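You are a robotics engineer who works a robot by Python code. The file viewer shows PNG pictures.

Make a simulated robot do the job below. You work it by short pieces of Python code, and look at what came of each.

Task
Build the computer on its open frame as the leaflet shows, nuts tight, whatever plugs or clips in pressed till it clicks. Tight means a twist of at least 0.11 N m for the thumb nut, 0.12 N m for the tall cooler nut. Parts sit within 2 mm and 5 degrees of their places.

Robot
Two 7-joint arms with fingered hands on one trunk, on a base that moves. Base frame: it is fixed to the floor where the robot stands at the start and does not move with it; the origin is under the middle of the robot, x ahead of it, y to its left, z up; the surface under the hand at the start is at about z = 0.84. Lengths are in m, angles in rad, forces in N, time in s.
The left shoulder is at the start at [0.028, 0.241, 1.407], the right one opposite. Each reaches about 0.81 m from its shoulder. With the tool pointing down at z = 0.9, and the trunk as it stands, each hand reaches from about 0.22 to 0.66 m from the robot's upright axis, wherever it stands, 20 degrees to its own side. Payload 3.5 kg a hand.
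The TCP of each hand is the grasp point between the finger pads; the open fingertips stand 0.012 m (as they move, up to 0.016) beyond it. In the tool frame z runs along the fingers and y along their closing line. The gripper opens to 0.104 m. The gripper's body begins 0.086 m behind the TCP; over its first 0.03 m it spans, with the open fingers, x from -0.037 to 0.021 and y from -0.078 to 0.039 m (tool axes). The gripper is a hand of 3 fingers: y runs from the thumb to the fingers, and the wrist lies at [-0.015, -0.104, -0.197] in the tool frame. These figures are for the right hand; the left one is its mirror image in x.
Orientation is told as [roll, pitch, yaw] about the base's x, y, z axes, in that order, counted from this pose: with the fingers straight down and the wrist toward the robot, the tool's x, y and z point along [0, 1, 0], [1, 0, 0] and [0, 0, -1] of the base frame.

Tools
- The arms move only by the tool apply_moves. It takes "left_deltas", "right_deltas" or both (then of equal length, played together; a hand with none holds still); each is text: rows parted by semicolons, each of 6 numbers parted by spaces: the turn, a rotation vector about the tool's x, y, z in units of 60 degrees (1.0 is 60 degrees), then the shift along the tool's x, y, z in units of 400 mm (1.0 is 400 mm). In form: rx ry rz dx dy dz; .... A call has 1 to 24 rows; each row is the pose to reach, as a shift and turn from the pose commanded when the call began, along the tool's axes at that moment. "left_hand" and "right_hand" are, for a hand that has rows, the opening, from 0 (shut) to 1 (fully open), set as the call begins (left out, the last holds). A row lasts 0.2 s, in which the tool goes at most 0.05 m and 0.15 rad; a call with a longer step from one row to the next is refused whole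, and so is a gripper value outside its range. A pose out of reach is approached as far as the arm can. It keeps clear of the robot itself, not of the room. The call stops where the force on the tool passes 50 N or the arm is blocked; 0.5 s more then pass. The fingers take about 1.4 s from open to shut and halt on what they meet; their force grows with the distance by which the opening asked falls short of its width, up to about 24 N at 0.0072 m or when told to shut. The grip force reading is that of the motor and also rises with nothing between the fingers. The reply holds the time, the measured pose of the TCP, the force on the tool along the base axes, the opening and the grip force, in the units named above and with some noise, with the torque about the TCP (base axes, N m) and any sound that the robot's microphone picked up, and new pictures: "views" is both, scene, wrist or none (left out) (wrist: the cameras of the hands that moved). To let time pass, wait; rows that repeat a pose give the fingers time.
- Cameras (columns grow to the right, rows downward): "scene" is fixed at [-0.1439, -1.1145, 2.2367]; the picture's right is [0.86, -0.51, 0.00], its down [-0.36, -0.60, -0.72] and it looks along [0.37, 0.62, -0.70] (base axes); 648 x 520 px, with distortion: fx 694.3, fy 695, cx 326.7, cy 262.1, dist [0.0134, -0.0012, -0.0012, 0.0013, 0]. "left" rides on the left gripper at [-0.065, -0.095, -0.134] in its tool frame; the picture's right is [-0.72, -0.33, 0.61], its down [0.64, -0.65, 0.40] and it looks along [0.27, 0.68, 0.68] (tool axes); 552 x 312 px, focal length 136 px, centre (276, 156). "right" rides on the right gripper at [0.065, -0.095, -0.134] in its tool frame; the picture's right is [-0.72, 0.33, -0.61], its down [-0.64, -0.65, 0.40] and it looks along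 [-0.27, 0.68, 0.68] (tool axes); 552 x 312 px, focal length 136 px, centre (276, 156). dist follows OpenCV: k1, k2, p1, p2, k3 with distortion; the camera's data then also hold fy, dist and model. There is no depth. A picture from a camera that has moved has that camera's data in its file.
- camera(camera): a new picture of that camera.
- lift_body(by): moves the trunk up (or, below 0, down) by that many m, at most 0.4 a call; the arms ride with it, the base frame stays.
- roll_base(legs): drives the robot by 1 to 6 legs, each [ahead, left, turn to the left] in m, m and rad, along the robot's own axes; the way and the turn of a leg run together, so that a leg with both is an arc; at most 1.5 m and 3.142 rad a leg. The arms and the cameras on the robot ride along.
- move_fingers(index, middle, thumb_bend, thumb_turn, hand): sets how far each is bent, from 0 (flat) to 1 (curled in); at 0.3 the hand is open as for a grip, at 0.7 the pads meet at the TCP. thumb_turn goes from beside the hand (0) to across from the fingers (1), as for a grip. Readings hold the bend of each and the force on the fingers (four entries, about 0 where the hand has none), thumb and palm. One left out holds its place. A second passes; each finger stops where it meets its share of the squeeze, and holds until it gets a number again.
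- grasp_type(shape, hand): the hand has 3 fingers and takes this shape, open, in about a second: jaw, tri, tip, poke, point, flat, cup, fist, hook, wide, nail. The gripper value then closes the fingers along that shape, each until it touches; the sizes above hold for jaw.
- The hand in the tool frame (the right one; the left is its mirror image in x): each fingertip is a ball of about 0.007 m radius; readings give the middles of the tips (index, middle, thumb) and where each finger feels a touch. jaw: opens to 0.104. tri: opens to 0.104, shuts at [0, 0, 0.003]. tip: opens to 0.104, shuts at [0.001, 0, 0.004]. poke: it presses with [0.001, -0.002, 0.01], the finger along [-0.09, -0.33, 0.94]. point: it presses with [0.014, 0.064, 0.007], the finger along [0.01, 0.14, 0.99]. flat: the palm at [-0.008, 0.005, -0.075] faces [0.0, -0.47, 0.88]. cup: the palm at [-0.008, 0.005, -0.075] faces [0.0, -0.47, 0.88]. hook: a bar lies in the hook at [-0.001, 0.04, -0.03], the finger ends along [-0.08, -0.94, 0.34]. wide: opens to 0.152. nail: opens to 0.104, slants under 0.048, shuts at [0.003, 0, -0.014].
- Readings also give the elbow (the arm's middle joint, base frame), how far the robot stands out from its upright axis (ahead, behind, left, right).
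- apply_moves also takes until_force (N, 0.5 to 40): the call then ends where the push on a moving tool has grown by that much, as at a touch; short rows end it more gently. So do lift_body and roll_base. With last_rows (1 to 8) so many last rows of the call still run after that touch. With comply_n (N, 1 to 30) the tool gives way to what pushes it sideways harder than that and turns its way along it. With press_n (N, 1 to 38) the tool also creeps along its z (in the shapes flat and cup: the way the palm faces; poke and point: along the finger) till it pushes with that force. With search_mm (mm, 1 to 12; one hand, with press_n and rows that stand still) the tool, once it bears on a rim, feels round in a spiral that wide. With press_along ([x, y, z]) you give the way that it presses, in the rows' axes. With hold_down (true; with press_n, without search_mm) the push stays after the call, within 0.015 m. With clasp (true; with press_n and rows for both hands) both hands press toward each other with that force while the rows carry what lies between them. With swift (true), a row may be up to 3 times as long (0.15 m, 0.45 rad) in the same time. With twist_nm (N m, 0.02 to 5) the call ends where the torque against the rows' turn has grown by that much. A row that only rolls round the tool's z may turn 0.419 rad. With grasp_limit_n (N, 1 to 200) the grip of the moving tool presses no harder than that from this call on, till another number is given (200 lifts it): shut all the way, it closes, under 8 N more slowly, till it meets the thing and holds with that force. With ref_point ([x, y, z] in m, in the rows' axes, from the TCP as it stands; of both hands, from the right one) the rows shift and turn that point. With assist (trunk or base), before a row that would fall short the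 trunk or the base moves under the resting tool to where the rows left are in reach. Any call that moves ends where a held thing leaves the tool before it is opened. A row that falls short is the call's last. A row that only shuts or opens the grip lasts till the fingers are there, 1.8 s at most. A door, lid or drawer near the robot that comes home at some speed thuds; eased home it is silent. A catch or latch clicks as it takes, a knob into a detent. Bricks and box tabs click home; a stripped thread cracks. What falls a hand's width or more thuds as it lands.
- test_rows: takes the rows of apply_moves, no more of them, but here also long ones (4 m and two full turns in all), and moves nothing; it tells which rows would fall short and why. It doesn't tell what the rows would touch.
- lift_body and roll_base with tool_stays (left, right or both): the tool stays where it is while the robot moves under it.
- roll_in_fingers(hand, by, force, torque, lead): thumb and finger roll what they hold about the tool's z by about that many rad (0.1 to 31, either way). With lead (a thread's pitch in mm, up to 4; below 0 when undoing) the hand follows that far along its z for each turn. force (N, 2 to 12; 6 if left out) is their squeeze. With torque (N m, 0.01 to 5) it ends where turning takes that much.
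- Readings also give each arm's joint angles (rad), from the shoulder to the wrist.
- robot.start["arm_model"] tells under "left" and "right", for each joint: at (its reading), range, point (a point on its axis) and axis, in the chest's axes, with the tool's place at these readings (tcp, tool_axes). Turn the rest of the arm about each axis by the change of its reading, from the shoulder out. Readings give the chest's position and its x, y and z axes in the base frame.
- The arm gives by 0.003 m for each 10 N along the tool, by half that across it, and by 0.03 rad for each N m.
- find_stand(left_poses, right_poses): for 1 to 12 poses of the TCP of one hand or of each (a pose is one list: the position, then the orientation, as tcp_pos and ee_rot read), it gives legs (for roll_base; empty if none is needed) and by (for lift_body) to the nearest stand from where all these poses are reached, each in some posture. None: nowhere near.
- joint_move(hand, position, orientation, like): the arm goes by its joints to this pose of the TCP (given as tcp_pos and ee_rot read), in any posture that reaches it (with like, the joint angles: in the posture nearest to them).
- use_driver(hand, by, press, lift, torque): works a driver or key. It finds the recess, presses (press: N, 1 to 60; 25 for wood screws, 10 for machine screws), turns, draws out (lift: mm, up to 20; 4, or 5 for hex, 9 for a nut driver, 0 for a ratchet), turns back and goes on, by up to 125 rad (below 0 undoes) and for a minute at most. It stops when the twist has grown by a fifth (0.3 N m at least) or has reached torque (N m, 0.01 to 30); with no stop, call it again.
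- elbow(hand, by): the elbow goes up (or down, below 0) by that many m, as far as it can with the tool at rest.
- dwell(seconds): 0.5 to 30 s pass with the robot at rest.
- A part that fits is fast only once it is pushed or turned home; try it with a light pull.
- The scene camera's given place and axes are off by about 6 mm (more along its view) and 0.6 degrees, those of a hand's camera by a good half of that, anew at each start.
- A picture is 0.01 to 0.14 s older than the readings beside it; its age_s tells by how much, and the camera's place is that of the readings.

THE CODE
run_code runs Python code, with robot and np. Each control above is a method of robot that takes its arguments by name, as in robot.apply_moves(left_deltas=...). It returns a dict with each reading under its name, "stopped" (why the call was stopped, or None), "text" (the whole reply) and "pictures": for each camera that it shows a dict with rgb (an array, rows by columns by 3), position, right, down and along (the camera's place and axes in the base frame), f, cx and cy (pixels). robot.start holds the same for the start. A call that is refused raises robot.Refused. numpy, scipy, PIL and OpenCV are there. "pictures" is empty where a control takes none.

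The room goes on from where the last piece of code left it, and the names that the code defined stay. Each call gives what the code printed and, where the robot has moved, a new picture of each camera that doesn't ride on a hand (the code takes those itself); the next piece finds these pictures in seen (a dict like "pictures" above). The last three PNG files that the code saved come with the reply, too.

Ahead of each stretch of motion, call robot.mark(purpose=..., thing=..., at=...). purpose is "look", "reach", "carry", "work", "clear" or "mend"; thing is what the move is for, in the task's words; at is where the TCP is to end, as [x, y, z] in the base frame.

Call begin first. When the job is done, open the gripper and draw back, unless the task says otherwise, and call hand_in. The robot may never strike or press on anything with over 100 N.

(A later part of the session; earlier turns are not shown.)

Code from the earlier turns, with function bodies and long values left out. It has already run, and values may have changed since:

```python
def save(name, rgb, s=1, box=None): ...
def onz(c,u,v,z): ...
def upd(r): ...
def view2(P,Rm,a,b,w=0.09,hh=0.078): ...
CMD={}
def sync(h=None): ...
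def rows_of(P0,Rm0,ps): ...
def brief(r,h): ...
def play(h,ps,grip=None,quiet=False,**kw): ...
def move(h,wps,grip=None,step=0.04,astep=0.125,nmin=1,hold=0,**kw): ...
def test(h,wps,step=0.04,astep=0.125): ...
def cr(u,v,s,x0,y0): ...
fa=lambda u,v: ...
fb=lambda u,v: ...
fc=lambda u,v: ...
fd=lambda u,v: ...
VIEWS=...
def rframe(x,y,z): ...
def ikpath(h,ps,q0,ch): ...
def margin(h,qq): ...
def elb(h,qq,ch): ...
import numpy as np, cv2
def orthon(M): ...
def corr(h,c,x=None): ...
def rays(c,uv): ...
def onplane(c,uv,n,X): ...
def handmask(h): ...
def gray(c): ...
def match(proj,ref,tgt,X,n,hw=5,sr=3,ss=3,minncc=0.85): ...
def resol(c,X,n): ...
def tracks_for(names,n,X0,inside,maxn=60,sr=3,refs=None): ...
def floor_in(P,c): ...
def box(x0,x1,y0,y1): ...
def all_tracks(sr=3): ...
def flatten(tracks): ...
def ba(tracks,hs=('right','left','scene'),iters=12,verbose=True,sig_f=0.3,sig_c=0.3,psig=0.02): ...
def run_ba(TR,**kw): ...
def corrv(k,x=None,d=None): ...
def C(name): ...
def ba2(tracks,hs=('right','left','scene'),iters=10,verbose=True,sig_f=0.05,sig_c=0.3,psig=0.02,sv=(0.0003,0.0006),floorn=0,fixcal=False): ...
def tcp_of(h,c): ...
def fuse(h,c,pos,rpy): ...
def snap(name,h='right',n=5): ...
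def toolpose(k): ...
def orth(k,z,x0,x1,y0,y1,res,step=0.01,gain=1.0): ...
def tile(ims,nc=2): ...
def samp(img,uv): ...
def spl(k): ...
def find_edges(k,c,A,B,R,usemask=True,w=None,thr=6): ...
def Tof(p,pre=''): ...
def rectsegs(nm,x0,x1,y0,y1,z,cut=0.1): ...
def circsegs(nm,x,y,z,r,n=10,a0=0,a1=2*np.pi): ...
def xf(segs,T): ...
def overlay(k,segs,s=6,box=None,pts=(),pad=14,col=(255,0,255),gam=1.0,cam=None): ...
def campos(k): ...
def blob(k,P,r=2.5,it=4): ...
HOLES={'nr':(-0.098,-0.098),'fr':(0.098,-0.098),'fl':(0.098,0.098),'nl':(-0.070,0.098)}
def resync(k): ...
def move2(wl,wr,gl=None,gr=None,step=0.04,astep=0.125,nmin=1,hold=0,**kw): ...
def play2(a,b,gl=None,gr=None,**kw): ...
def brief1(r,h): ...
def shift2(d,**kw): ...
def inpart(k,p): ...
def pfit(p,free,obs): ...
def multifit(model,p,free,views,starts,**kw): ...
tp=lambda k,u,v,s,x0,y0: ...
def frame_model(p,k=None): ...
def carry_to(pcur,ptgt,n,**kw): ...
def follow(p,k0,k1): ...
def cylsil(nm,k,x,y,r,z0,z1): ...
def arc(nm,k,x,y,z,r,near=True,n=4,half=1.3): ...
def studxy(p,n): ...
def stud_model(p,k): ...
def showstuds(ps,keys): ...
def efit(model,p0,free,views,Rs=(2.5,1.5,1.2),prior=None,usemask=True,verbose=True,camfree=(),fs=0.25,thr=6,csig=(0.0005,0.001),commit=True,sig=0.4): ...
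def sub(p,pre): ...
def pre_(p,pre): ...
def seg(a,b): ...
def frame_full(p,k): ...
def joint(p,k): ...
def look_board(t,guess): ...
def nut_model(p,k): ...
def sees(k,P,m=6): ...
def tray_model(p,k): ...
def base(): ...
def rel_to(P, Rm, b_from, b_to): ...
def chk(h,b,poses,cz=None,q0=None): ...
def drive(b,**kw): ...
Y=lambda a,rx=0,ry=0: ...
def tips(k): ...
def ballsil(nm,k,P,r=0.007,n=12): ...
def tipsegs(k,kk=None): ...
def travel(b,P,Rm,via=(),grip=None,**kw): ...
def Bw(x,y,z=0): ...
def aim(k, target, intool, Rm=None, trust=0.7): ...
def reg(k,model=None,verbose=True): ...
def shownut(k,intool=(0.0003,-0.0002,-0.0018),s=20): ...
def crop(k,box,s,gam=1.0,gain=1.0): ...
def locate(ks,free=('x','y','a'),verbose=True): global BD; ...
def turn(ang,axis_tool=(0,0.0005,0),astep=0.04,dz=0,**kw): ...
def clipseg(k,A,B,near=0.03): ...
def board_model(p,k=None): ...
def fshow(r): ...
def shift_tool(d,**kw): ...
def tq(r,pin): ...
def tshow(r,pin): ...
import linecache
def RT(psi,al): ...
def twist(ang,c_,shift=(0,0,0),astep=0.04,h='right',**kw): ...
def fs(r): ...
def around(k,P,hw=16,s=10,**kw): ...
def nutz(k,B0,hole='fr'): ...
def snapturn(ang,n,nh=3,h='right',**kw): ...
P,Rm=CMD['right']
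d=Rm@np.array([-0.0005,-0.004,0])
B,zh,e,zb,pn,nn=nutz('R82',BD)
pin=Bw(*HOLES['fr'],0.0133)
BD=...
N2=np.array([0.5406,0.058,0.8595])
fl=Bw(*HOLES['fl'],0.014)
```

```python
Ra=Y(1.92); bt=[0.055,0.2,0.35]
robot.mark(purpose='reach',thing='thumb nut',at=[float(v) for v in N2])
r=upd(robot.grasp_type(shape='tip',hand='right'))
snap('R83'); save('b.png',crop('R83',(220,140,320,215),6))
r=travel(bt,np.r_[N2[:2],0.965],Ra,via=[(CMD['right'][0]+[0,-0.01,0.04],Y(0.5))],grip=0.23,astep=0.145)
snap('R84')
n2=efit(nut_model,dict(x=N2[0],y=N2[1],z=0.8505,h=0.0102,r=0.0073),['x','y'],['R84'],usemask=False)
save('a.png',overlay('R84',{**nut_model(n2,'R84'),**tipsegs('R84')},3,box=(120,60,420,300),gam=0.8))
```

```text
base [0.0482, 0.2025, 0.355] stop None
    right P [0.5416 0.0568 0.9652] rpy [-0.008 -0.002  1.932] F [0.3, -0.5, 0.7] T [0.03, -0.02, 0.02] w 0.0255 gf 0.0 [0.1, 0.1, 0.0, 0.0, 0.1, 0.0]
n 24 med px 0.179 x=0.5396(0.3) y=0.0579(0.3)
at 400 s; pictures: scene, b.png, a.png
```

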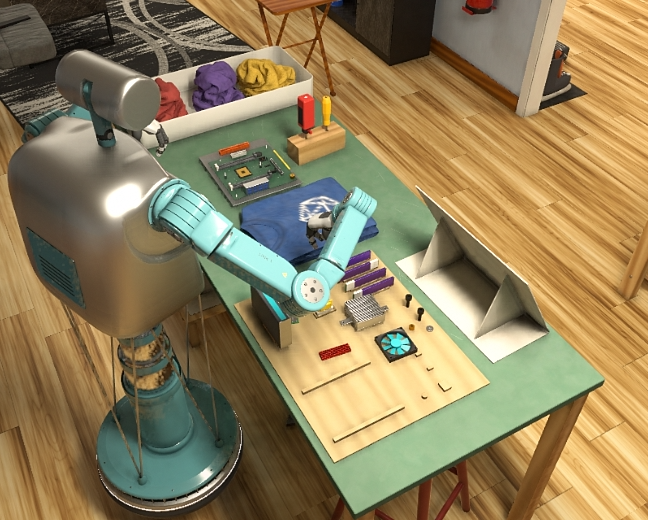

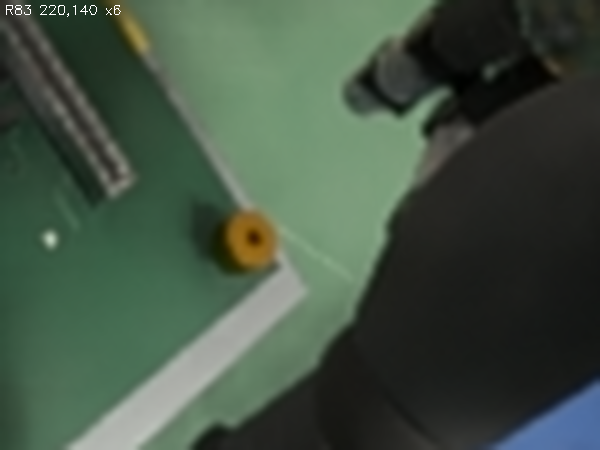

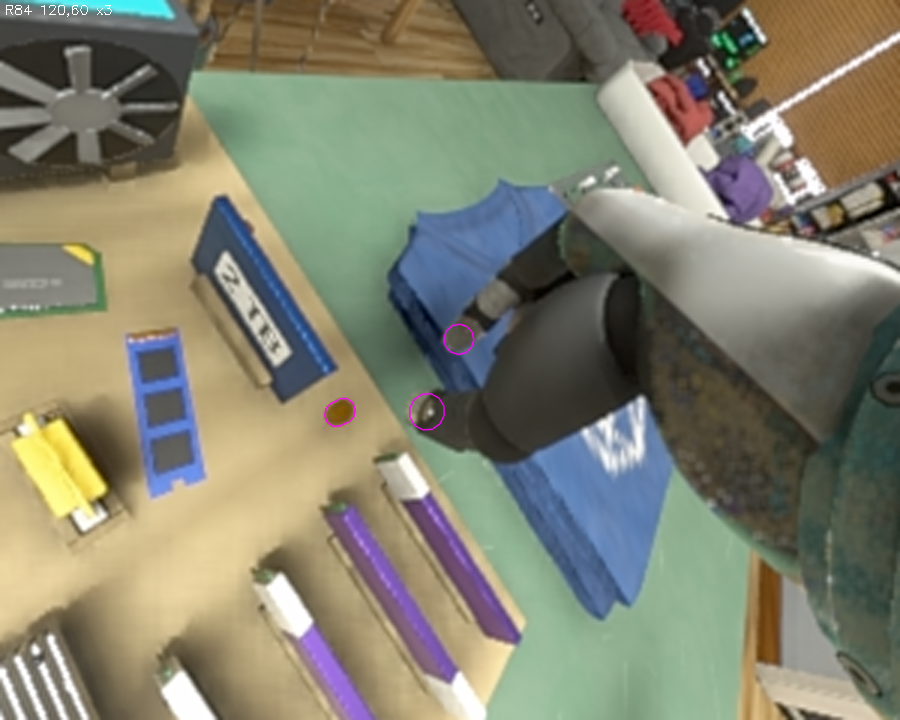

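```python
print('drive end top',onz(C('R84'),*cr(333,370,3,120,60),0.92),onz(C('R84'),*cr(333,370,3,120,60),0.925),'bottom',onz(C('R84'),*cr(283,402,3,120,60),0.85),'ram end',onz(C('R84'),*cr(400,455,3,120,60),0.885))
Pg=np.array([0.540,0.058,0.8605])-Ra@np.array([0.0003,-0.0008,0])
r=move('right',[(Pg+[0.003,0,0.06],Ra),(Pg+[0.001,0,0.022],Ra)],step=0.025,quiet=True); tshow(r,Pg)
snap('R85')
n2=efit(nut_model,n2,['x','y'],['R85'],usemask=False); P,Rm=toolpose('R85'); print('nut in tool',(Rm.T@(np.array([n2['x'],n2['y'],0.8607])-P)*1e3).round(1),'err',((P-CMD['right'][0])*1e3).round(1))
save('a.png',overlay('R85',{**nut_model(n2,'R85'),**tipsegs('R85')},6,box=(200,110,340,230),gam=0.8))
```

```text
drive end top [0.516 0.037 0.92 ] [0.516  0.0345 0.925 ] bottom [0.5158 0.0361 0.85  ] ram end [0.577  0.0598 0.885 ]
t 401.6 Ft [-0.   0.3  0.7] Tz 0.000 ff [0.0, 0.1, 0.0, 0.1, 0.0, 0.0] bend [0.61, 0.93, 0.6, 1.0] tips [[-0.2, 19.3, 4.1], [-0.6, -20.0, 3.0]] pin [ 1.  -0.5 22.4] 
n 23 med px 0.118 x=0.5398(0.2) y=0.0575(0.2)
nut in tool [ 2.4 -0.8 22.2] err [0.8 0.2 0.4]
at 402 s; pictures: scene, a.png
```

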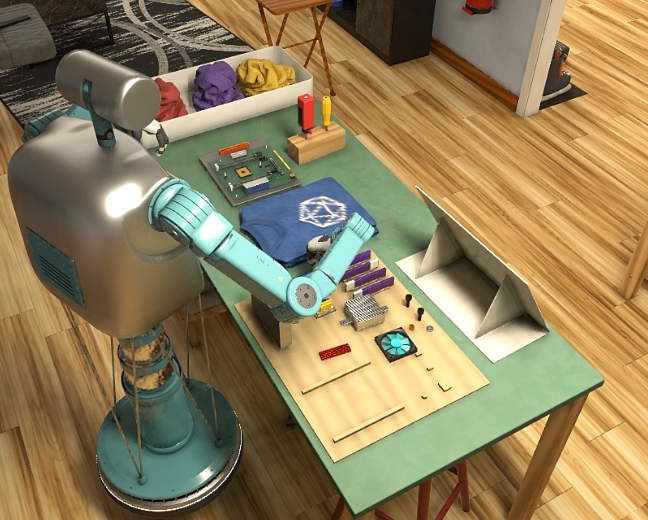

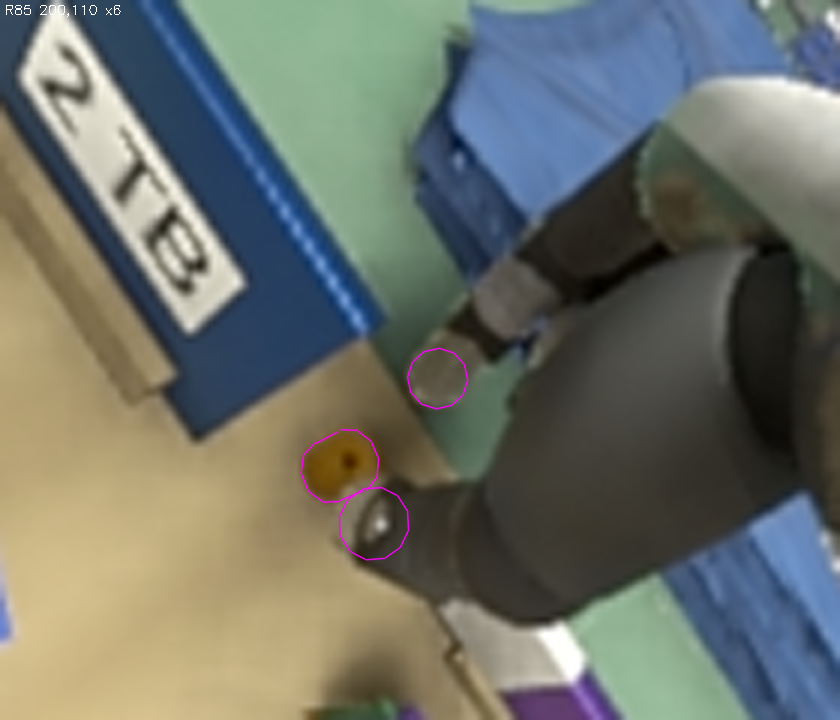

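```python
P,Rm=CMD['right']; Pg=np.r_[(P+Rm@np.array([0.0019,0,0]))[:2],0.8602]
r=move('right',[(Pg+[0,0,0.008],Ra),(Pg,Ra)],step=0.007,until_force=2.5,quiet=True); tshow(r,Pg); print(r['right_tcp_pos'])
r=move('right',[CMD['right']],grip=0,hold=3,grasp_limit_n=7,quiet=True); tshow(r,Pg); fs(r); print(r['right_tcp_pos'])
snap('R86'); zg=toolpose('R86')[0][2]
fl=Bw(*HOLES['fl'],0.014)
robot.mark(purpose='carry',thing='thumb nut',at=[float(v) for v in fl])
r=move('right',[(Pg+[0.001,0,0.03],Ra),(Pg+[0.004,0,0.10],Ra)],step=0.025,quiet=True); tshow(r,Pg); fs(r)
snap('R87'); save('a.png',tile([shownut('R86'),shownut('R87')]))
```

```text
t 402.9 Ft [-0.7  0.1  0.6] Tz 0.018 ff [0.1, 0.0, 0.0, 0.0, 0.0, 0.1] bend [0.61, 0.93, 0.6, 1.0] tips [[-0.2, 19.3, 4.1], [-0.6, -20.0, 3.0]] pin [ 0.2 -2.7  1.1] 
[0.5385, 0.0608, 0.8613]
t 405.0 Ft [ 0.1  0.  -0.1] Tz 0.051 ff [2.8, 0.1, 0.0, 0.1, 2.8, 0.0] bend [0.66, 0.98, 0.65, 1.0] tips [[0.3, 12.3, 4.0], [0.1, -13.8, 2.8]] pin [ 0.3 -2.7  1.3] 
   tips [[0.3, 12.3, 4.0], [-8.8, -3.1, -54.6], [0.1, -13.8, 2.8]] T [-0.01, -0.02, 0.05] touch [[-0.3, 6.6, 3.2], None, [-0.3, -8.7, 2.6]]
[0.5386, 0.0608, 0.8615]
t 406.6 Ft [ 0.8  0.2 -0. ] Tz -0.021 ff [2.6, 0.0, 0.0, 0.0, 2.5, 0.1] bend [0.66, 0.97, 0.65, 1.0] tips [[0.3, 12.3, 4.0], [0.1, -13.8, 2.8]] pin [  5.3   2.9 102.3] 
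   tips [[0.3, 12.3, 4.0], [-9.0, -3.7, -53.9], [0.1, -13.8, 2.8]] T [-0.02, -0.03, -0.02] touch [[-0.3, 7.2, 3.3], None, [0.6, -8.2, 3.0]]
at 407 s; pictures: scene, a.png
```

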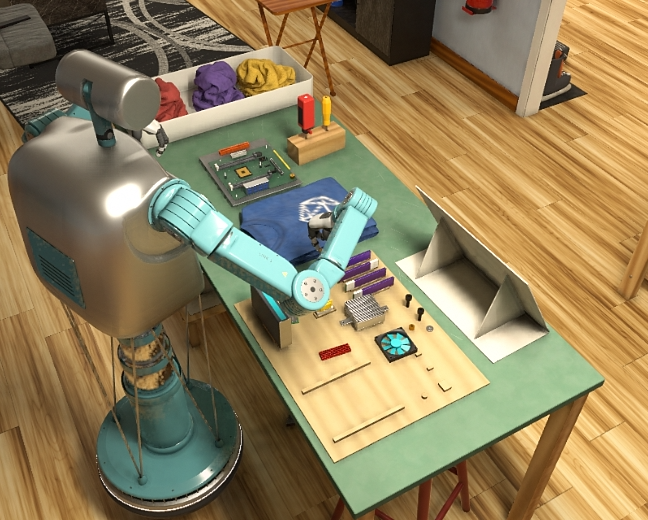

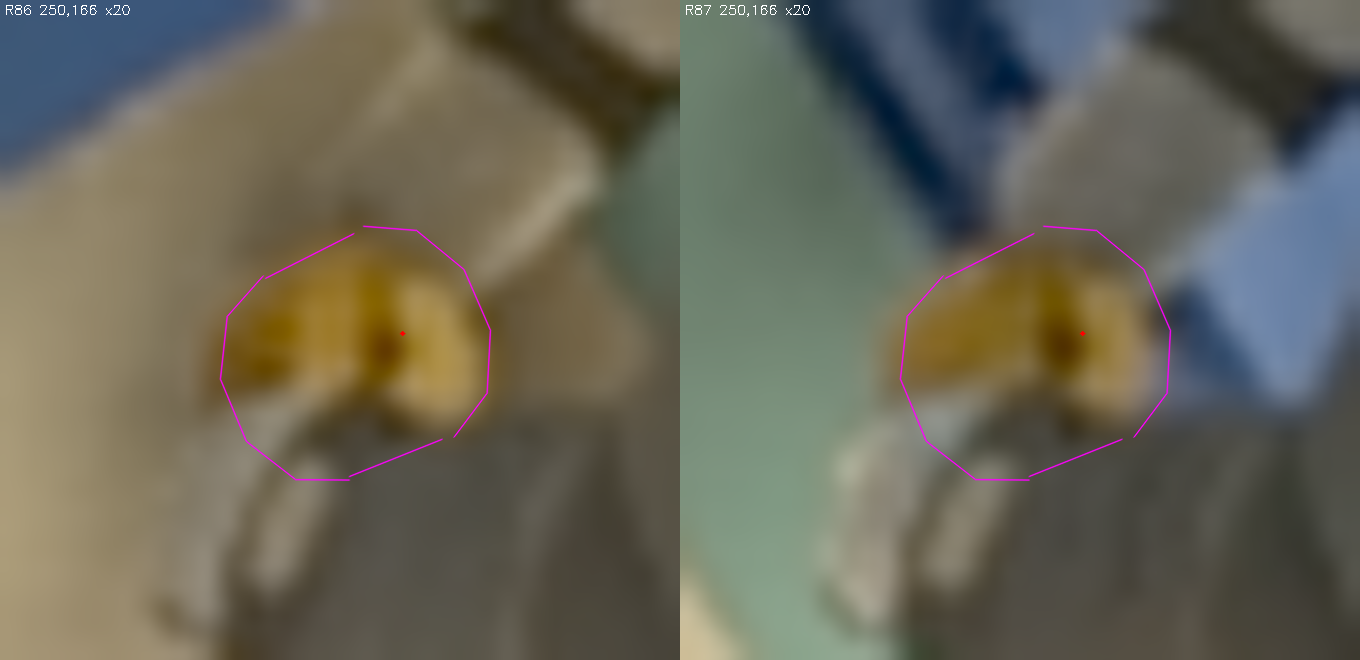

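```python
Rs_=Y(1.0); bt=[0.06,0.6,0.55]; NT=np.array([0.0002,-0.0004,0.0138])
r=travel(bt,np.r_[fl[:2],0.935],Rs_,via=[(CMD['right'][0]+[0.02,0.02,0.0],Y(1.7))],astep=0.145)
snap('R88'); locate(['R88']); pin=Bw(*HOLES['fl'],0.008)
r=move('right',[(aim('R88',pin+[0,0,0.012],NT,Rs_,trust=0.3),Rs_)],step=0.02,quiet=True); fs(r)
snap('R89'); locate(['R89']); pin=Bw(*HOLES['fl'],0.008); P,Rm=toolpose('R89'); print('nut bottom - pin top',((P+Rm@NT-pin)*1e3).round(1),'err',((P-CMD['right'][0])*1e3).round(1))
save('a.png',tile([overlay(k,board_model(BD,k),4,box=(130,60,330,260),pts=[pin],gam=0.7) for k in ('R88','R89')]))
```

```text
base [0.0653, 0.6003, 0.551] stop None
    right P [0.6892 0.684  0.9366] rpy [ 0.003 -0.001  1.007] F [-0.6, 0.0, -0.9] T [-0.01, 0.0, 0.01] w 0.0127 gf 3.2 [2.4, 0.0, 0.0, 0.0, 2.5, 0.1]
n 206 med px 0.172 x=0.5904(0.0) y=0.5869(0.1) a=-0.0276(1.0)
   tips [[-0.6, 11.3, 4.5], [-8.7, -3.3, -53.3], [-0.2, -13.9, 3.7]] T [0.03, 0.01, -0.01] touch [[-0.5, 7.0, 4.3], None, [0.3, -7.2, 3.2]]
n 195 med px 0.191 x=0.5901(0.1) y=0.5864(0.1) a=-0.0268(0.9)
nut bottom - pin top [-0.8 -0.9 11.3] err [-1.2 -1.4 -0.6]
at 412 s; pictures: scene, a.png
```

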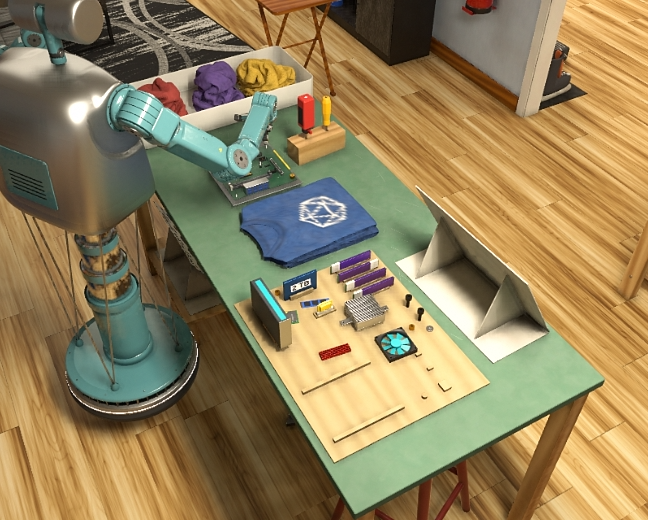

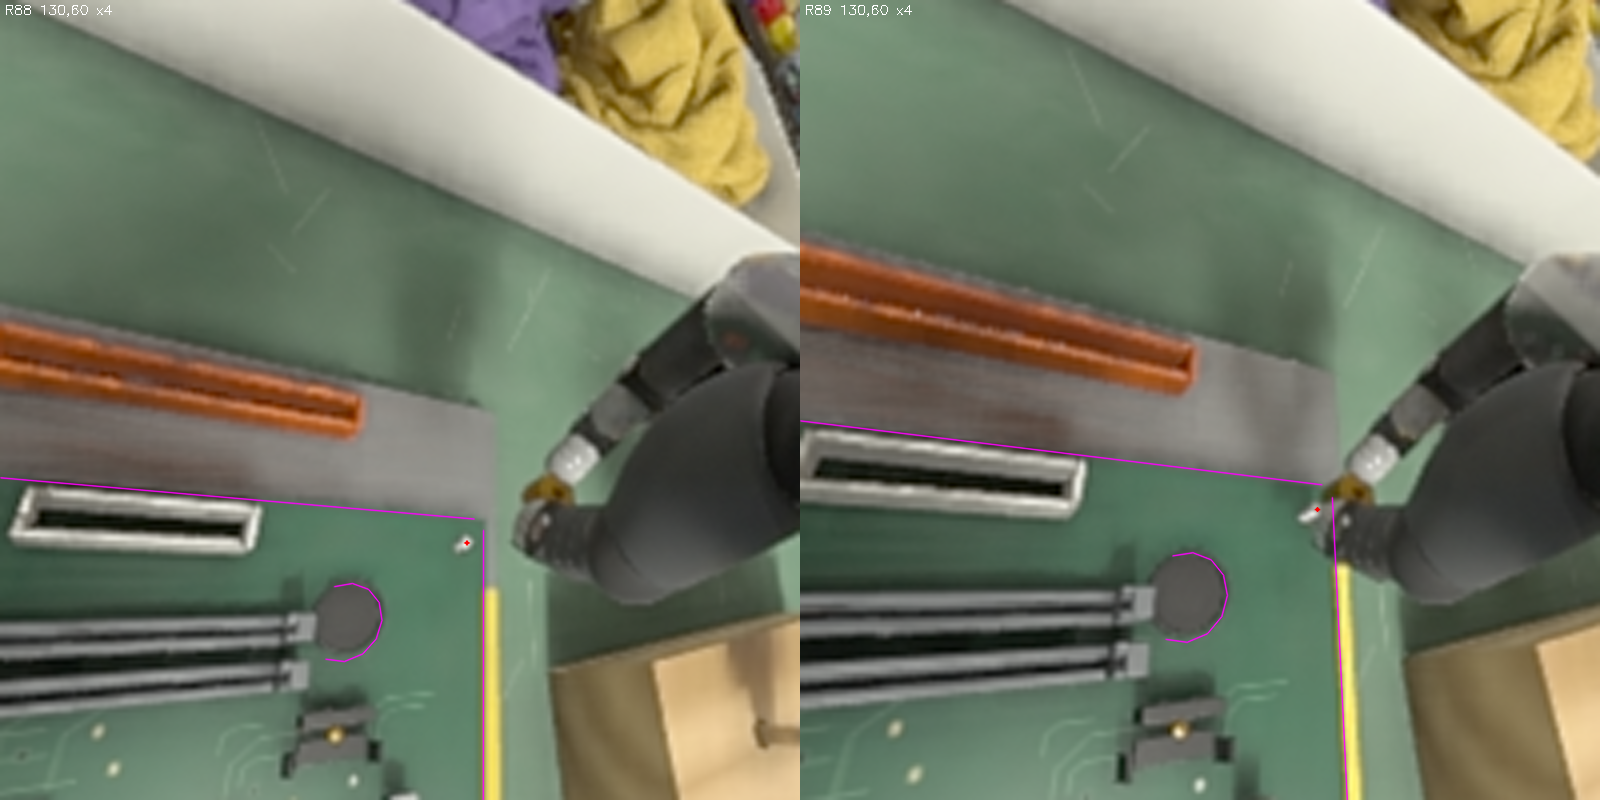

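```python
P,Rm=CMD['right']; Pq=np.r_[P[:2]+[0.0008,0.0008],0.8875]
r=move('right',[(Pq,Rs_)],step=0.006,quiet=True)
snap('R90'); locate(['R90']); pin=Bw(*HOLES['fl'],0.008); P,Rm=toolpose('R90'); d=P+Rm@NT-pin; print('nut bottom - pin top',(d*1e3).round(1),'err',((P-CMD['right'][0])*1e3).round(1))
Pq=np.r_[Pq[:2]-0.6*d[:2],0.8785]
r=move('right',[(Pq,Rs_)],step=0.0015,until_force=2,hold=3,quiet=True); tshow(r,pin); fs(r); print(r['right_tcp_pos'],CMD['right'][0])
snap('R91'); locate(['R91']); pin=Bw(*HOLES['fl'],0.008); P,Rm=toolpose('R91'); d=P+Rm@NT-pin; print('nut bottom - pin top',(d*1e3).round(1))
save('a.png',tile([shownut(k,(0.0002,-0.0004,0.0006)) for k in ('R90','R91')]))
```

```text
n 186 med px 0.19 x=0.5905(0.1) y=0.5855(0.0) a=-0.0301(0.9)
nut bottom - pin top [-0.6  0.5  2.7] err [-1.1 -1.9  0.2]
t 415.1 Ft [ 0.9 -0.7  0.2] Tz 0.012 ff [2.1, 0.1, 0.0, 0.1, 2.8, 0.0] bend [0.66, 0.97, 0.65, 1.0] tips [[1.2, 12.1, 3.3], [-0.2, -13.9, 3.7]] pin [-1.2 -1.8  9.2] stopped in row 7 (right hand): the force on the tool changed by as much as was asked; the commanded pose now lies on the row's line, as far along as the tool got
   tips [[1.2, 12.1, 3.3], [-8.7, -3.3, -53.3], [-0.2, -13.9, 3.7]] T [0.01, 0.01, 0.01] touch [[0.1, 5.9, 3.9], None, [1.0, -7.6, 3.7]]
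[0.6914, 0.6827, 0.8804] [0.6914 0.6827 0.8804]
n 190 med px 0.116 x=0.5899(0.1) y=0.5864(0.0) a=-0.0308(0.9)
nut bottom - pin top [-0.   0.6 -4.5]
at 415 s; pictures: scene, a.png
```

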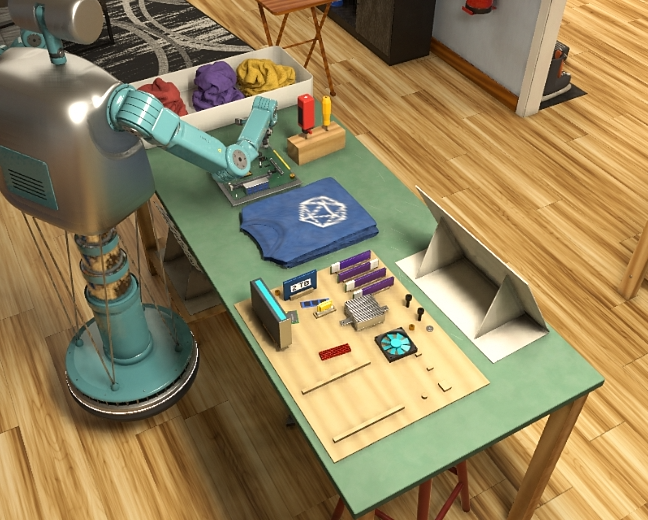

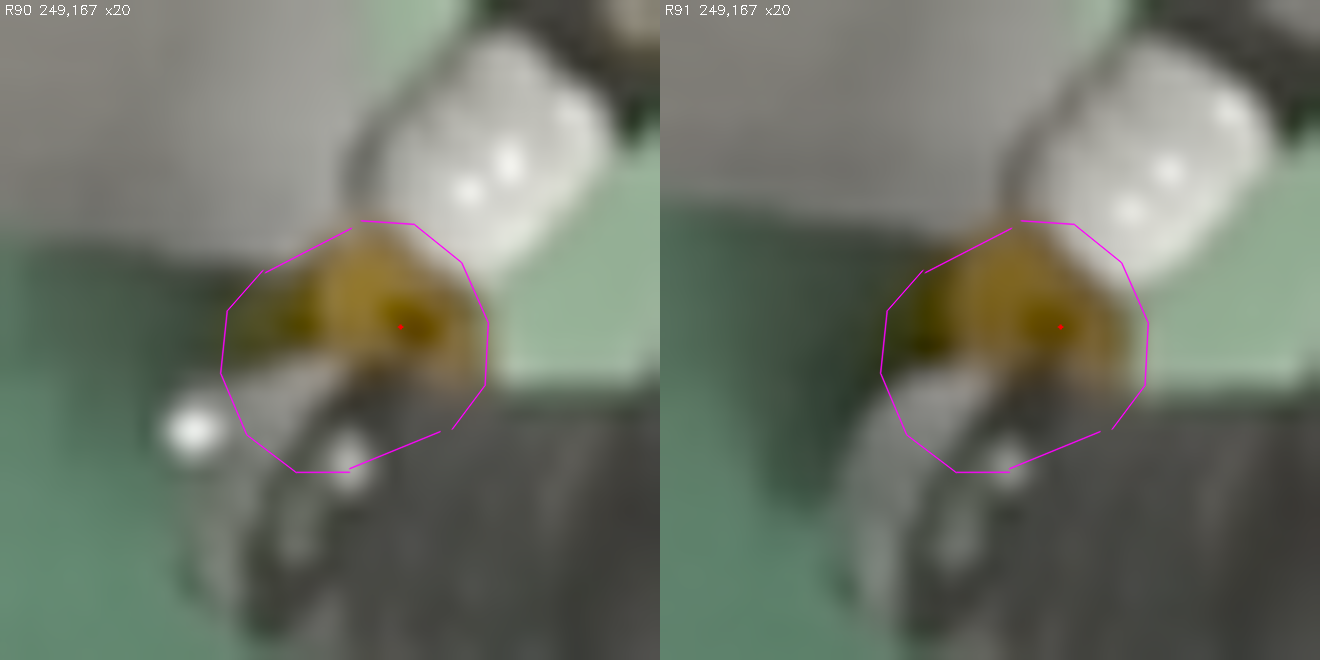

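```python
robot.mark(purpose='work',thing='thumb nut',at=[float(v) for v in CMD['right'][0]-[0,0,0.003]])
r=shift_tool([0,0,0.0028],nmin=2,hold=3,quiet=True); tshow(r,pin); fs(r); print(r['right_tcp_pos'],CMD['right'][0])
for i in range(2):
    r=upd(robot.dwell(seconds=0.5)); tshow(r,pin); print(r['right_tcp_pos'])
snap('R92'); save('a.png',tile([shownut(k,(0.0002,-0.0004,0.0006)) for k in ('R91','R92')]))
```

```text
t 416.1 Ft [-0.1 -1.7 -2.7] Tz -0.002 ff [5.1, 0.1, 0.0, 0.0, 6.5, 0.0] bend [0.67, 1.0, 0.65, 1.0] tips [[1.4, 11.1, 4.5], [-0.2, -13.9, 3.7]] pin [ 1.2 -0.7  8.5] 
   tips [[1.4, 11.1, 4.5], [-7.9, -3.2, -56.5], [-0.2, -13.9, 3.7]] T [0.0, -0.03, 0.0] touch [[-0.5, 5.7, 4.2], None, [0.6, -7.9, 3.0]]
[0.6923, 0.6812, 0.8796] [0.6914 0.6827 0.8776]
t 416.6 Ft [ 0.2 -1.4 -2.6] Tz 0.028 ff [5.2, 0.0, 0.0, 0.1, 6.5, 0.0] bend [0.67, 1.0, 0.65, 1.0] tips [[1.4, 11.1, 4.5], [-0.2, -13.9, 3.7]] pin [ 1.4 -0.7  8.6] 
[0.6924, 0.6811, 0.8797]
t 417.1 Ft [ 0.1 -1.4 -2.6] Tz -0.013 ff [5.3, 0.1, 0.0, 0.0, 6.6, 0.1] bend [0.67, 1.0, 0.65, 1.0] tips [[1.4, 11.1, 4.5], [-0.2, -13.9, 3.7]] pin [ 1.4 -0.7  8.6] 
[0.6924, 0.6811, 0.8797]
at 417 s; pictures: scene, a.png
```

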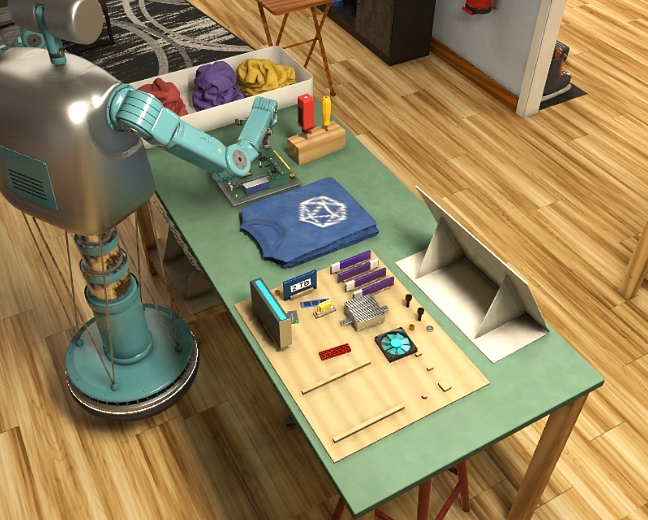

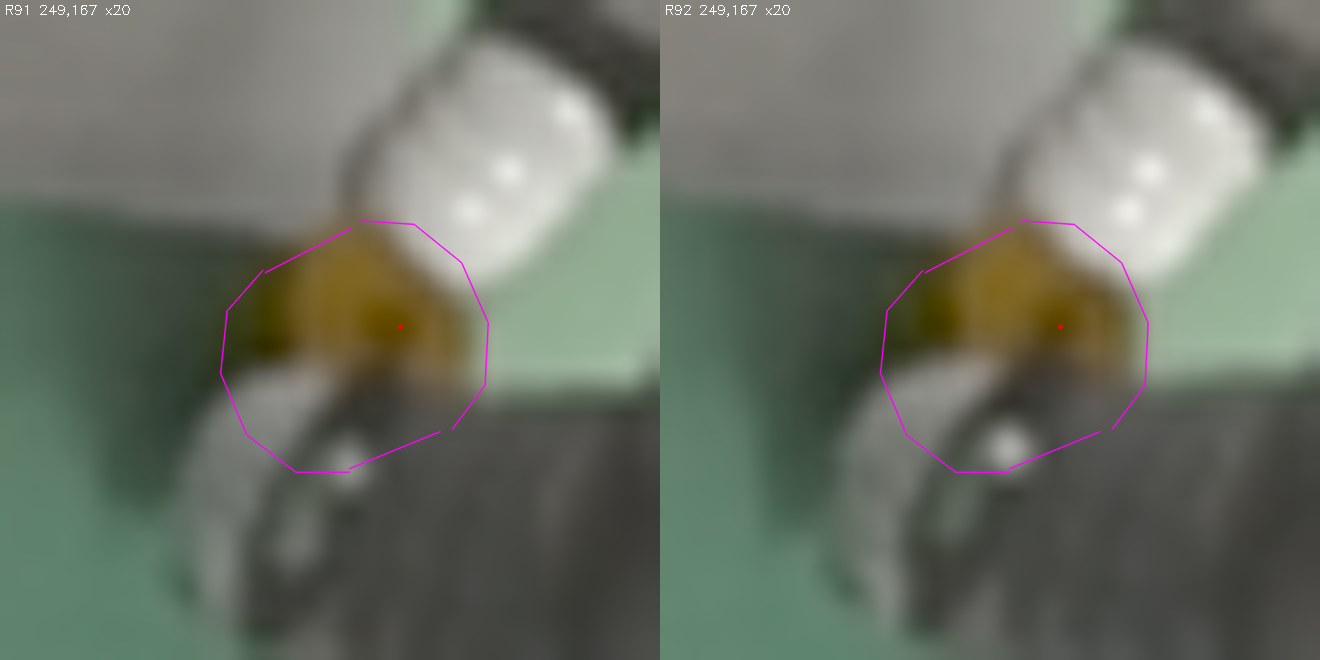

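```python
for pn_ in (6,9.5):
    r=move('right',[CMD['right']],hold=4,press_n=pn_,quiet=True); tshow(r,pin); fs(r); print(r['right_tcp_pos'],r['right_wrist_force'])
    if r['right_tcp_pos'][2]<0.8775: break
snap('R93'); save('a.png',tile([shownut(k,(0.0002,-0.0004,0.0006)) for k in ('R92','R93')]))
```

```text
t 418.3 Ft [-0.2 -1.9 -4.4] Tz 0.025 ff [5.4, 0.1, 0.0, 0.0, 7.7, 0.0] bend [0.67, 1.0, 0.65, 1.0] tips [[0.4, 10.1, 4.1], [-0.2, -13.9, 3.7]] pin [ 2. -0.  8.] 
   tips [[0.4, 10.1, 4.1], [-7.5, -3.8, -58.3], [-0.2, -13.9, 3.7]] T [0.0, 0.02, 0.03] touch [[-0.1, 6.1, 4.3], None, [0.2, -9.3, 2.9]]
[0.6925, 0.6802, 0.8791] [-1.5, -2.2, 6.0]
t 419.7 Ft [-0.1 -2.5 -6.4] Tz 0.014 ff [5.3, 0.0, 0.1, 0.0, 7.8, 0.1] bend [0.68, 1.0, 0.65, 1.0] tips [[1.3, 10.5, 3.8], [-0.2, -13.9, 3.7]] pin [ 2.5 -1.9  3.9] 
   tips [[1.3, 10.5, 3.8], [-7.8, -2.2, -58.6], [-0.2, -13.9, 3.7]] T [-0.01, 0.02, 0.02] touch [[0.1, 5.0, 3.4], None, [0.5, -9.0, 2.2]]
[0.694, 0.6815, 0.8751] [-1.5, -2.1, 4.5]
at 420 s; pictures: scene, a.png
```

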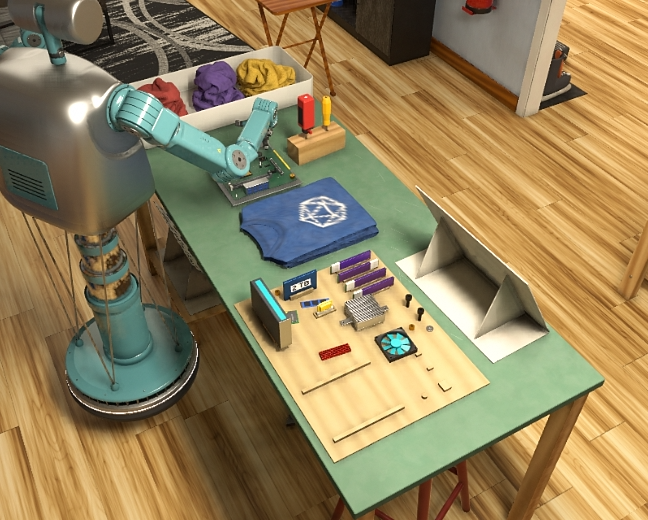

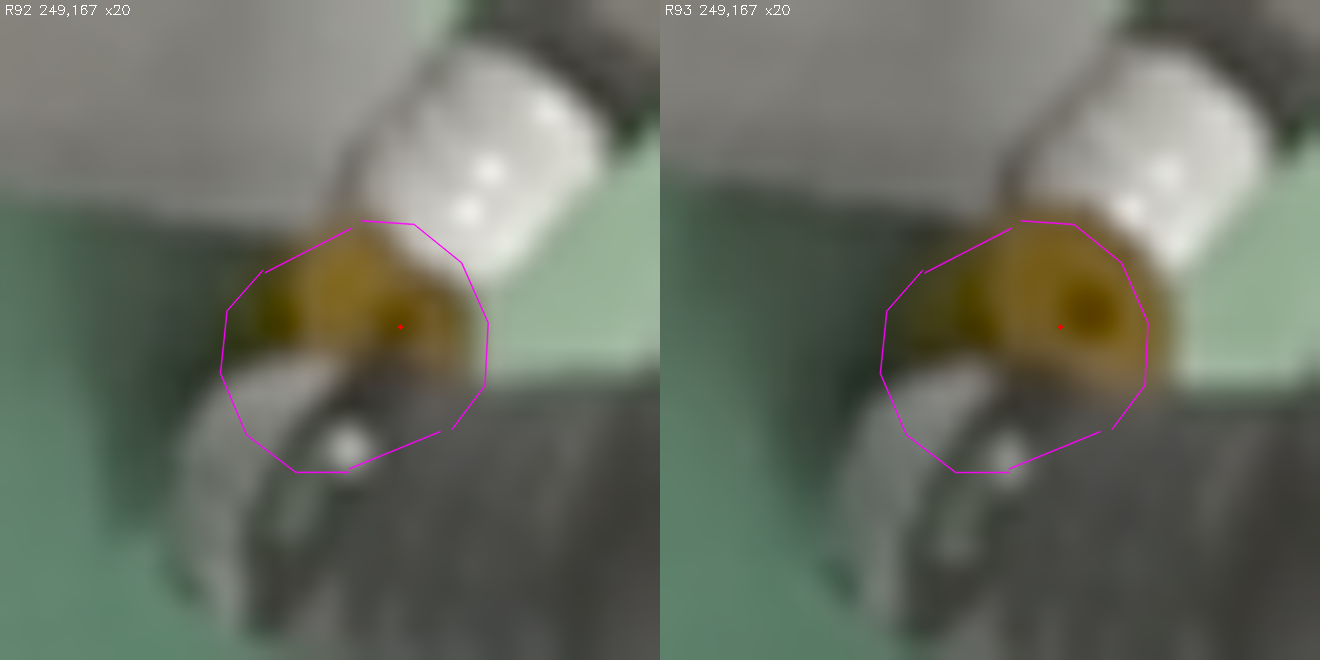

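```python
for k in ('R56','R59','R65','R66','R67','R68','R70','R71','R77','R81'):
    q=VIEWS[k][1]['reading']; print(k,q['right_shape'],'gf',q['right_finger_force'],[q['right_finger forces'][i] for i in (0,1,4)],q['right_bend'])
pin=Bw(*HOLES['fl'],0.008); sync('right'); P,Rm=CMD['right']
print(P, Rm.T@(pin-P))
```

```text
R56 fingers gf 0.0 [0.0, 0.0, 0.0] [0.72, 1.0, 0.74, 0.96]
R59 tip gf 24.0 [22.1, 0.0, 21.3] [0.69, 1.0, 0.66, 1.0]
R65 fingers gf 10.4 [0.0, 10.4, 11.0] [0.52, 0.71, 0.68, 1.0]
R66 fingers gf 13.2 [0.0, 13.7, 12.0] [0.52, 0.7, 0.68, 1.0]
R67 fingers gf 12.6 [0.0, 10.7, 14.3] [0.52, 0.71, 0.67, 1.0]
R68 fingers gf 8.7 [0.1, 8.8, 9.1] [0.52, 0.71, 0.67, 1.0]
R70 jaw gf 23.8 [8.9, 10.0, 14.9] [0.7, 0.68, 0.66, 1.0]
R71 jaw gf 23.8 [0.0, 7.3, 0.0] [0.71, 0.7, 0.72, 0.99]
R77 jaw gf 24.3 [26.2, 26.4, 18.4] [0.71, 0.7, 0.66, 1.0]
R81 tri gf 24.3 [27.3, 28.1, 21.7] [0.71, 0.66, 0.67, 1.0]
[0.694  0.6815 0.8751] [ 0.0025 -0.0019  0.0039]
at 420 s; pictures: none, as the robot has not moved
```

```python
Pq=np.r_[pin[:2]+np.array([0.0002,-0.0003]),0.8783]-Rs_@np.array([0.0002,-0.0004,0])
r=move('right',[(Pq,Rs_)],grip=0.15,nmin=3,grasp_limit_n=200,quiet=True); tshow(r,pin); print(r['right_tcp_pos']); t0=r['time']
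r=upd(robot.roll_in_fingers(hand='right',by=30,force=10,lead=0.2)); brief(r,'right'); fs(r); print('dur',r['time']-t0); sync('right')
snap('R94'); B,zh,e,zb,pn,nn=nutz('R94',BD,'fl'); BD=B; P,Ra=toolpose('R94'); pin=Bw(*HOLES['fl'],0.0133); print('pin',pin,'in tool',(Ra.T@(pin-P)*1e3).round(1),'hole z',zh,e,zb); save('a.png',overlay('R94',{},8,box=(220,140,320,215),pts=[pin]))
```

```text
t 420.5 Ft [-1.   0.8 -0.8] Tz 0.030 ff [0.9, 0.1, 0.0, 0.1, 1.6, 0.0] bend [0.66, 1.0, 0.64, 1.0] tips [[1.5, 12.7, 3.6], [-0.5, -14.5, 2.3]] pin [-0.2  0.1  3.6] 
[0.6906, 0.6813, 0.8747]
t 481.5 stop: None | P [0.6901 0.6819 0.874 ] rpy [0.002 0.005 1.004] F [-0.5, 0.6, 0.6] T [-0.03, 0.01, -0.02] w 0.0223 gf 0.0 [0.1, 0.1, 0.0, 0.0, 0.1, 0.0]
    left_mean force : [0.11, 0.08, -0.01]
    right_mean force : [0.8, 0.48, 0.68]
    fingers rolled : 23.003
    strokes : 30
   tips [[1.7, 15.4, 4.0], [-8.0, -2.8, -51.0], [-0.3, -16.9, 1.9]] T [-0.03, 0.01, -0.02] touch []
dur 61.0
pin [0.6935 0.6796 0.8764] in tool [-4.4 -0.  -2.6] hole z 0.01309999999999997 0.25028170459397897 0.0025470332183444855
at 482 s; pictures: scene, a.png
```

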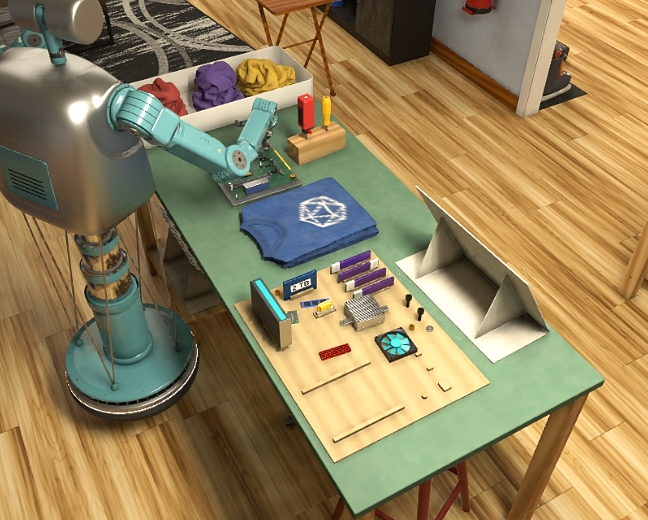

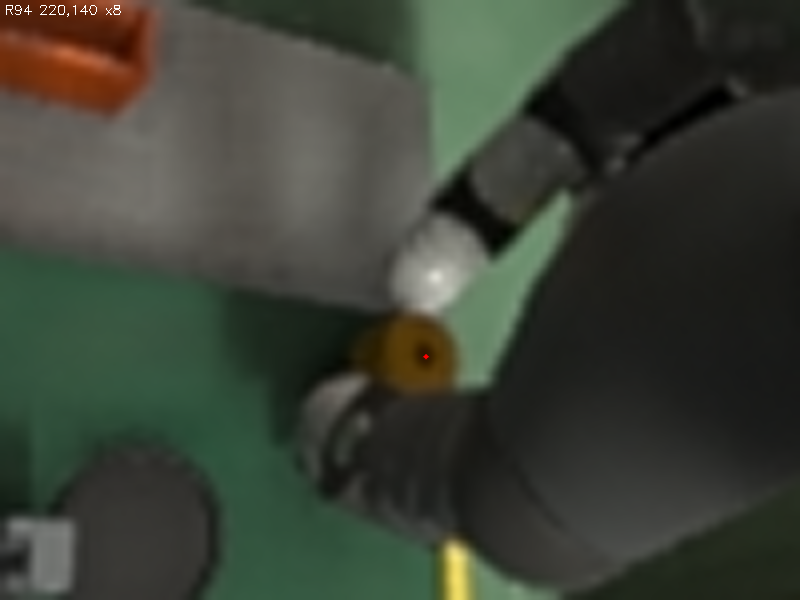

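```python
print(BD['x'],BD['y'],BD['a'])
P,Rm=CMD['right']; Rs_=Y(1.1); OFF=np.array([-0.0015,0.0003,0]); Pq=np.r_[pin[:2],0.8755]-Rs_@OFF
robot.mark(purpose='reach',thing='thumb nut',at=[float(v) for v in Pq])
r=move('right',[(P+[0,0,0.02],Rs_)],step=0.012,quiet=True); print(r['right_tcp_pos'],CMD['right'][0])
r=upd(robot.grasp_type(shape='jaw',hand='right'))
r=move('right',[(Pq+[0,0,0.016],Rs_)],grip=0.2,nmin=4,quiet=True); fs(r)
def look(k,hole,z=0.0133,show=True):
    global BD,pin
    snap(k); B,zh,e,zb,pn,nn=nutz(k,BD,hole); BD=B; P,Ra=toolpose(k); pin=Bw(*HOLES[hole],z); t=Ra.T@(pin-P)
    print(k,'board',np.round([B['x'],B['y'],B['a']],4),'nut in tool',(t*1e3).round(1),'hole z %.1f (%.1f px)'%(zh*1e3,e),'TCP',P.round(4),'err',((P-CMD['right'][0])*1e3).round(1))
    if show: save('a.png',overlay(k,{},8,box=(220,140,320,215),pts=[pin]))
    return t
t=look('R95','fl')
```

```text
0.5917013893598235 0.5856387702145849 -0.03988193449182322
[0.6907, 0.6808, 0.8951] [0.6901 0.6819 0.894 ]
   tips [[6.1, 17.0, 4.2], [-11.0, 17.5, 4.2], [-0.8, -17.9, 2.8]] T [0.0, -0.01, -0.01] touch []
R95 board [ 0.592   0.5848 -0.0396] nut in tool [-2.1 -0.4 14.5] hole z 8.0 (1.0 px) TCP [0.6921 0.6802 0.8909] err [ 0.1  0.1 -0.6]
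at 486 s; pictures: scene, a.png
```

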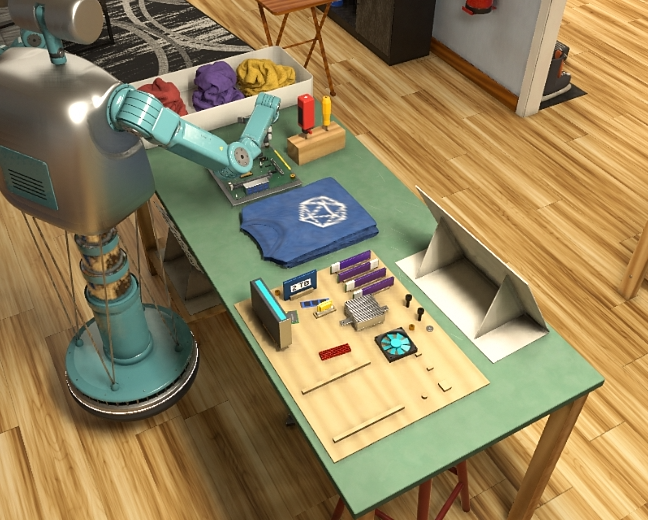

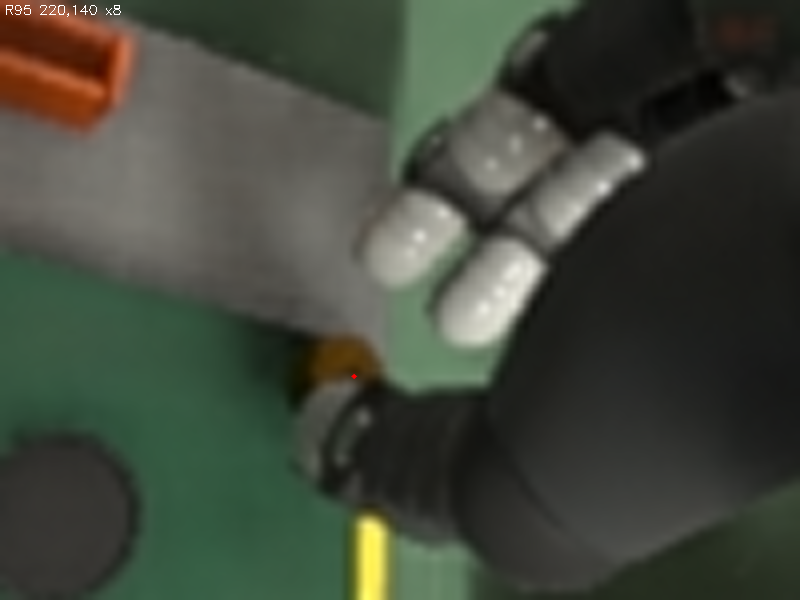

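```python
P,Rm=CMD['right']; Pq=np.r_[(P+Rm@np.array([0.0,-0.0009,0]))[:2],0.8760]
r=move('right',[(Pq,Rs_)],step=0.006,until_force=2.5,quiet=True); tshow(r,pin)
t=look('R96','fl',show=False)
robot.mark(purpose='work',thing='thumb nut',at=[float(v) for v in Pq])
r=upd(robot.move_fingers(index=0.68,middle=0.77,thumb_bend=0.77,hand='right')); tshow(r,pin); fs(r); print('gf',r['right_finger_force'])
t=look('R97','fl')
```

```text
t 487.2 Ft [0.9 2.  0.5] Tz -0.019 ff [0.0, 0.0, 0.0, 0.0, 0.0, 0.1] bend [0.62, 0.62, 0.62, 1.0] tips [[5.7, 17.8, 3.9], [-0.8, -17.9, 2.8]] pin [-3.3  2.4 -0.9] 
R96 board [ 0.591   0.5848 -0.0449] nut in tool [-3.7  0.9 -0.6] hole z 13.8 (0.7 px) TCP [0.6897 0.6792 0.8758] err [-2.  -0.  -0.2]
t 488.4 Ft [-0.3 -1.7 -0.2] Tz 0.018 ff [6.4, 11.0, 0.0, 0.1, 15.7, 0.0] bend [0.68, 0.7, 0.71, 1.0] tips [[6.3, 9.6, 4.1], [5.0, -7.3, 2.5]] pin [-3.4  1.4 -1.5] 
   tips [[6.3, 9.6, 4.1], [-12.4, 9.6, 1.1], [5.0, -7.3, 2.5]] T [-0.01, 0.04, 0.01] touch [[2.4, 6.9, 4.0], [-8.5, 5.8, 3.0], [2.7, -3.5, 1.0]]
gf 16.1
R97 board [ 0.5918  0.5847 -0.044 ] nut in tool [-3.4  1.9 -1.4] hole z 11.3 (0.2 px) TCP [0.6901 0.6782 0.875 ] err [-1.6 -1.1 -1. ]
at 488 s; pictures: scene, a.png
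```

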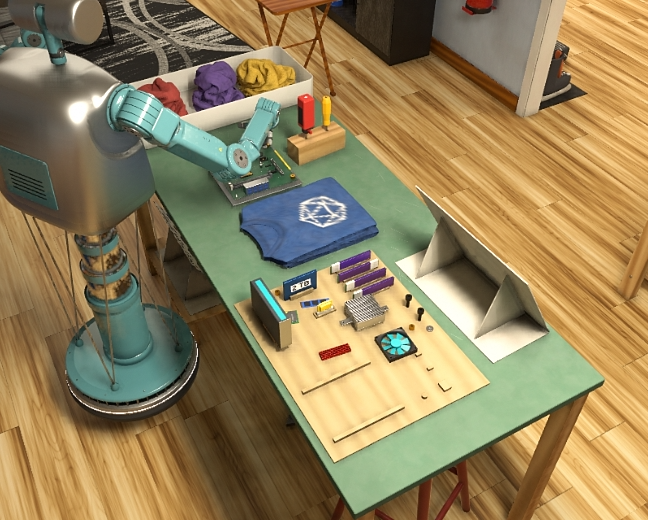

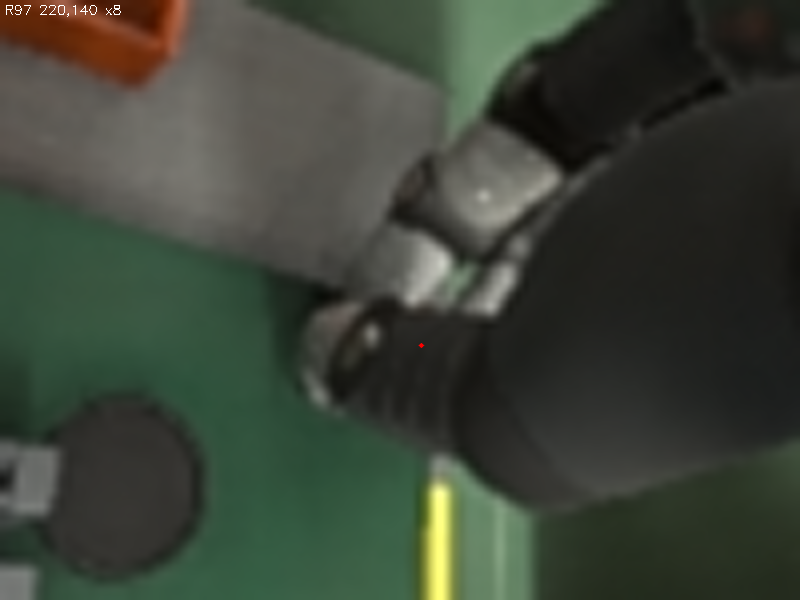

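```python
P,Rm=CMD['right']; VC=np.array([-0.0025,0.0235,0]); pin=np.array([0.6934,0.6785,0.8764])
Pq=np.r_[pin[:2],0.8935]-Rs_@VC
robot.mark(purpose='mend',thing='thumb nut',at=[float(v) for v in Pq-[0,0,0.005]])
r=move('right',[(P+[0,0,0.001],Rm)],grip=0.3,nmin=2,quiet=True); fs(r)
r=move('right',[(P+[0,0,0.019],Rm),(Pq,Rs_)],step=0.012,quiet=True); fs(r)
t=look('R98','fl')
```

```text
tips [[6.1, 22.7, 4.0], [-11.5, 22.8, 4.2], [-0.9, -23.8, 3.0]] T [0.01, 0.03, 0.01] touch []
   tips [[6.1, 22.7, 4.0], [-11.5, 22.8, 4.2], [-0.6, -23.3, 3.4]] T [0.01, 0.01, 0.0] touch []
R98 board [ 0.5919  0.5844 -0.0418] nut in tool [-3.4 24.6 17.6] hole z 17.9 (1.7 px) TCP [0.6796 0.6579 0.894 ] err [-0.9 -0.8  0.5]
at 491 s; pictures: scene, a.png
```

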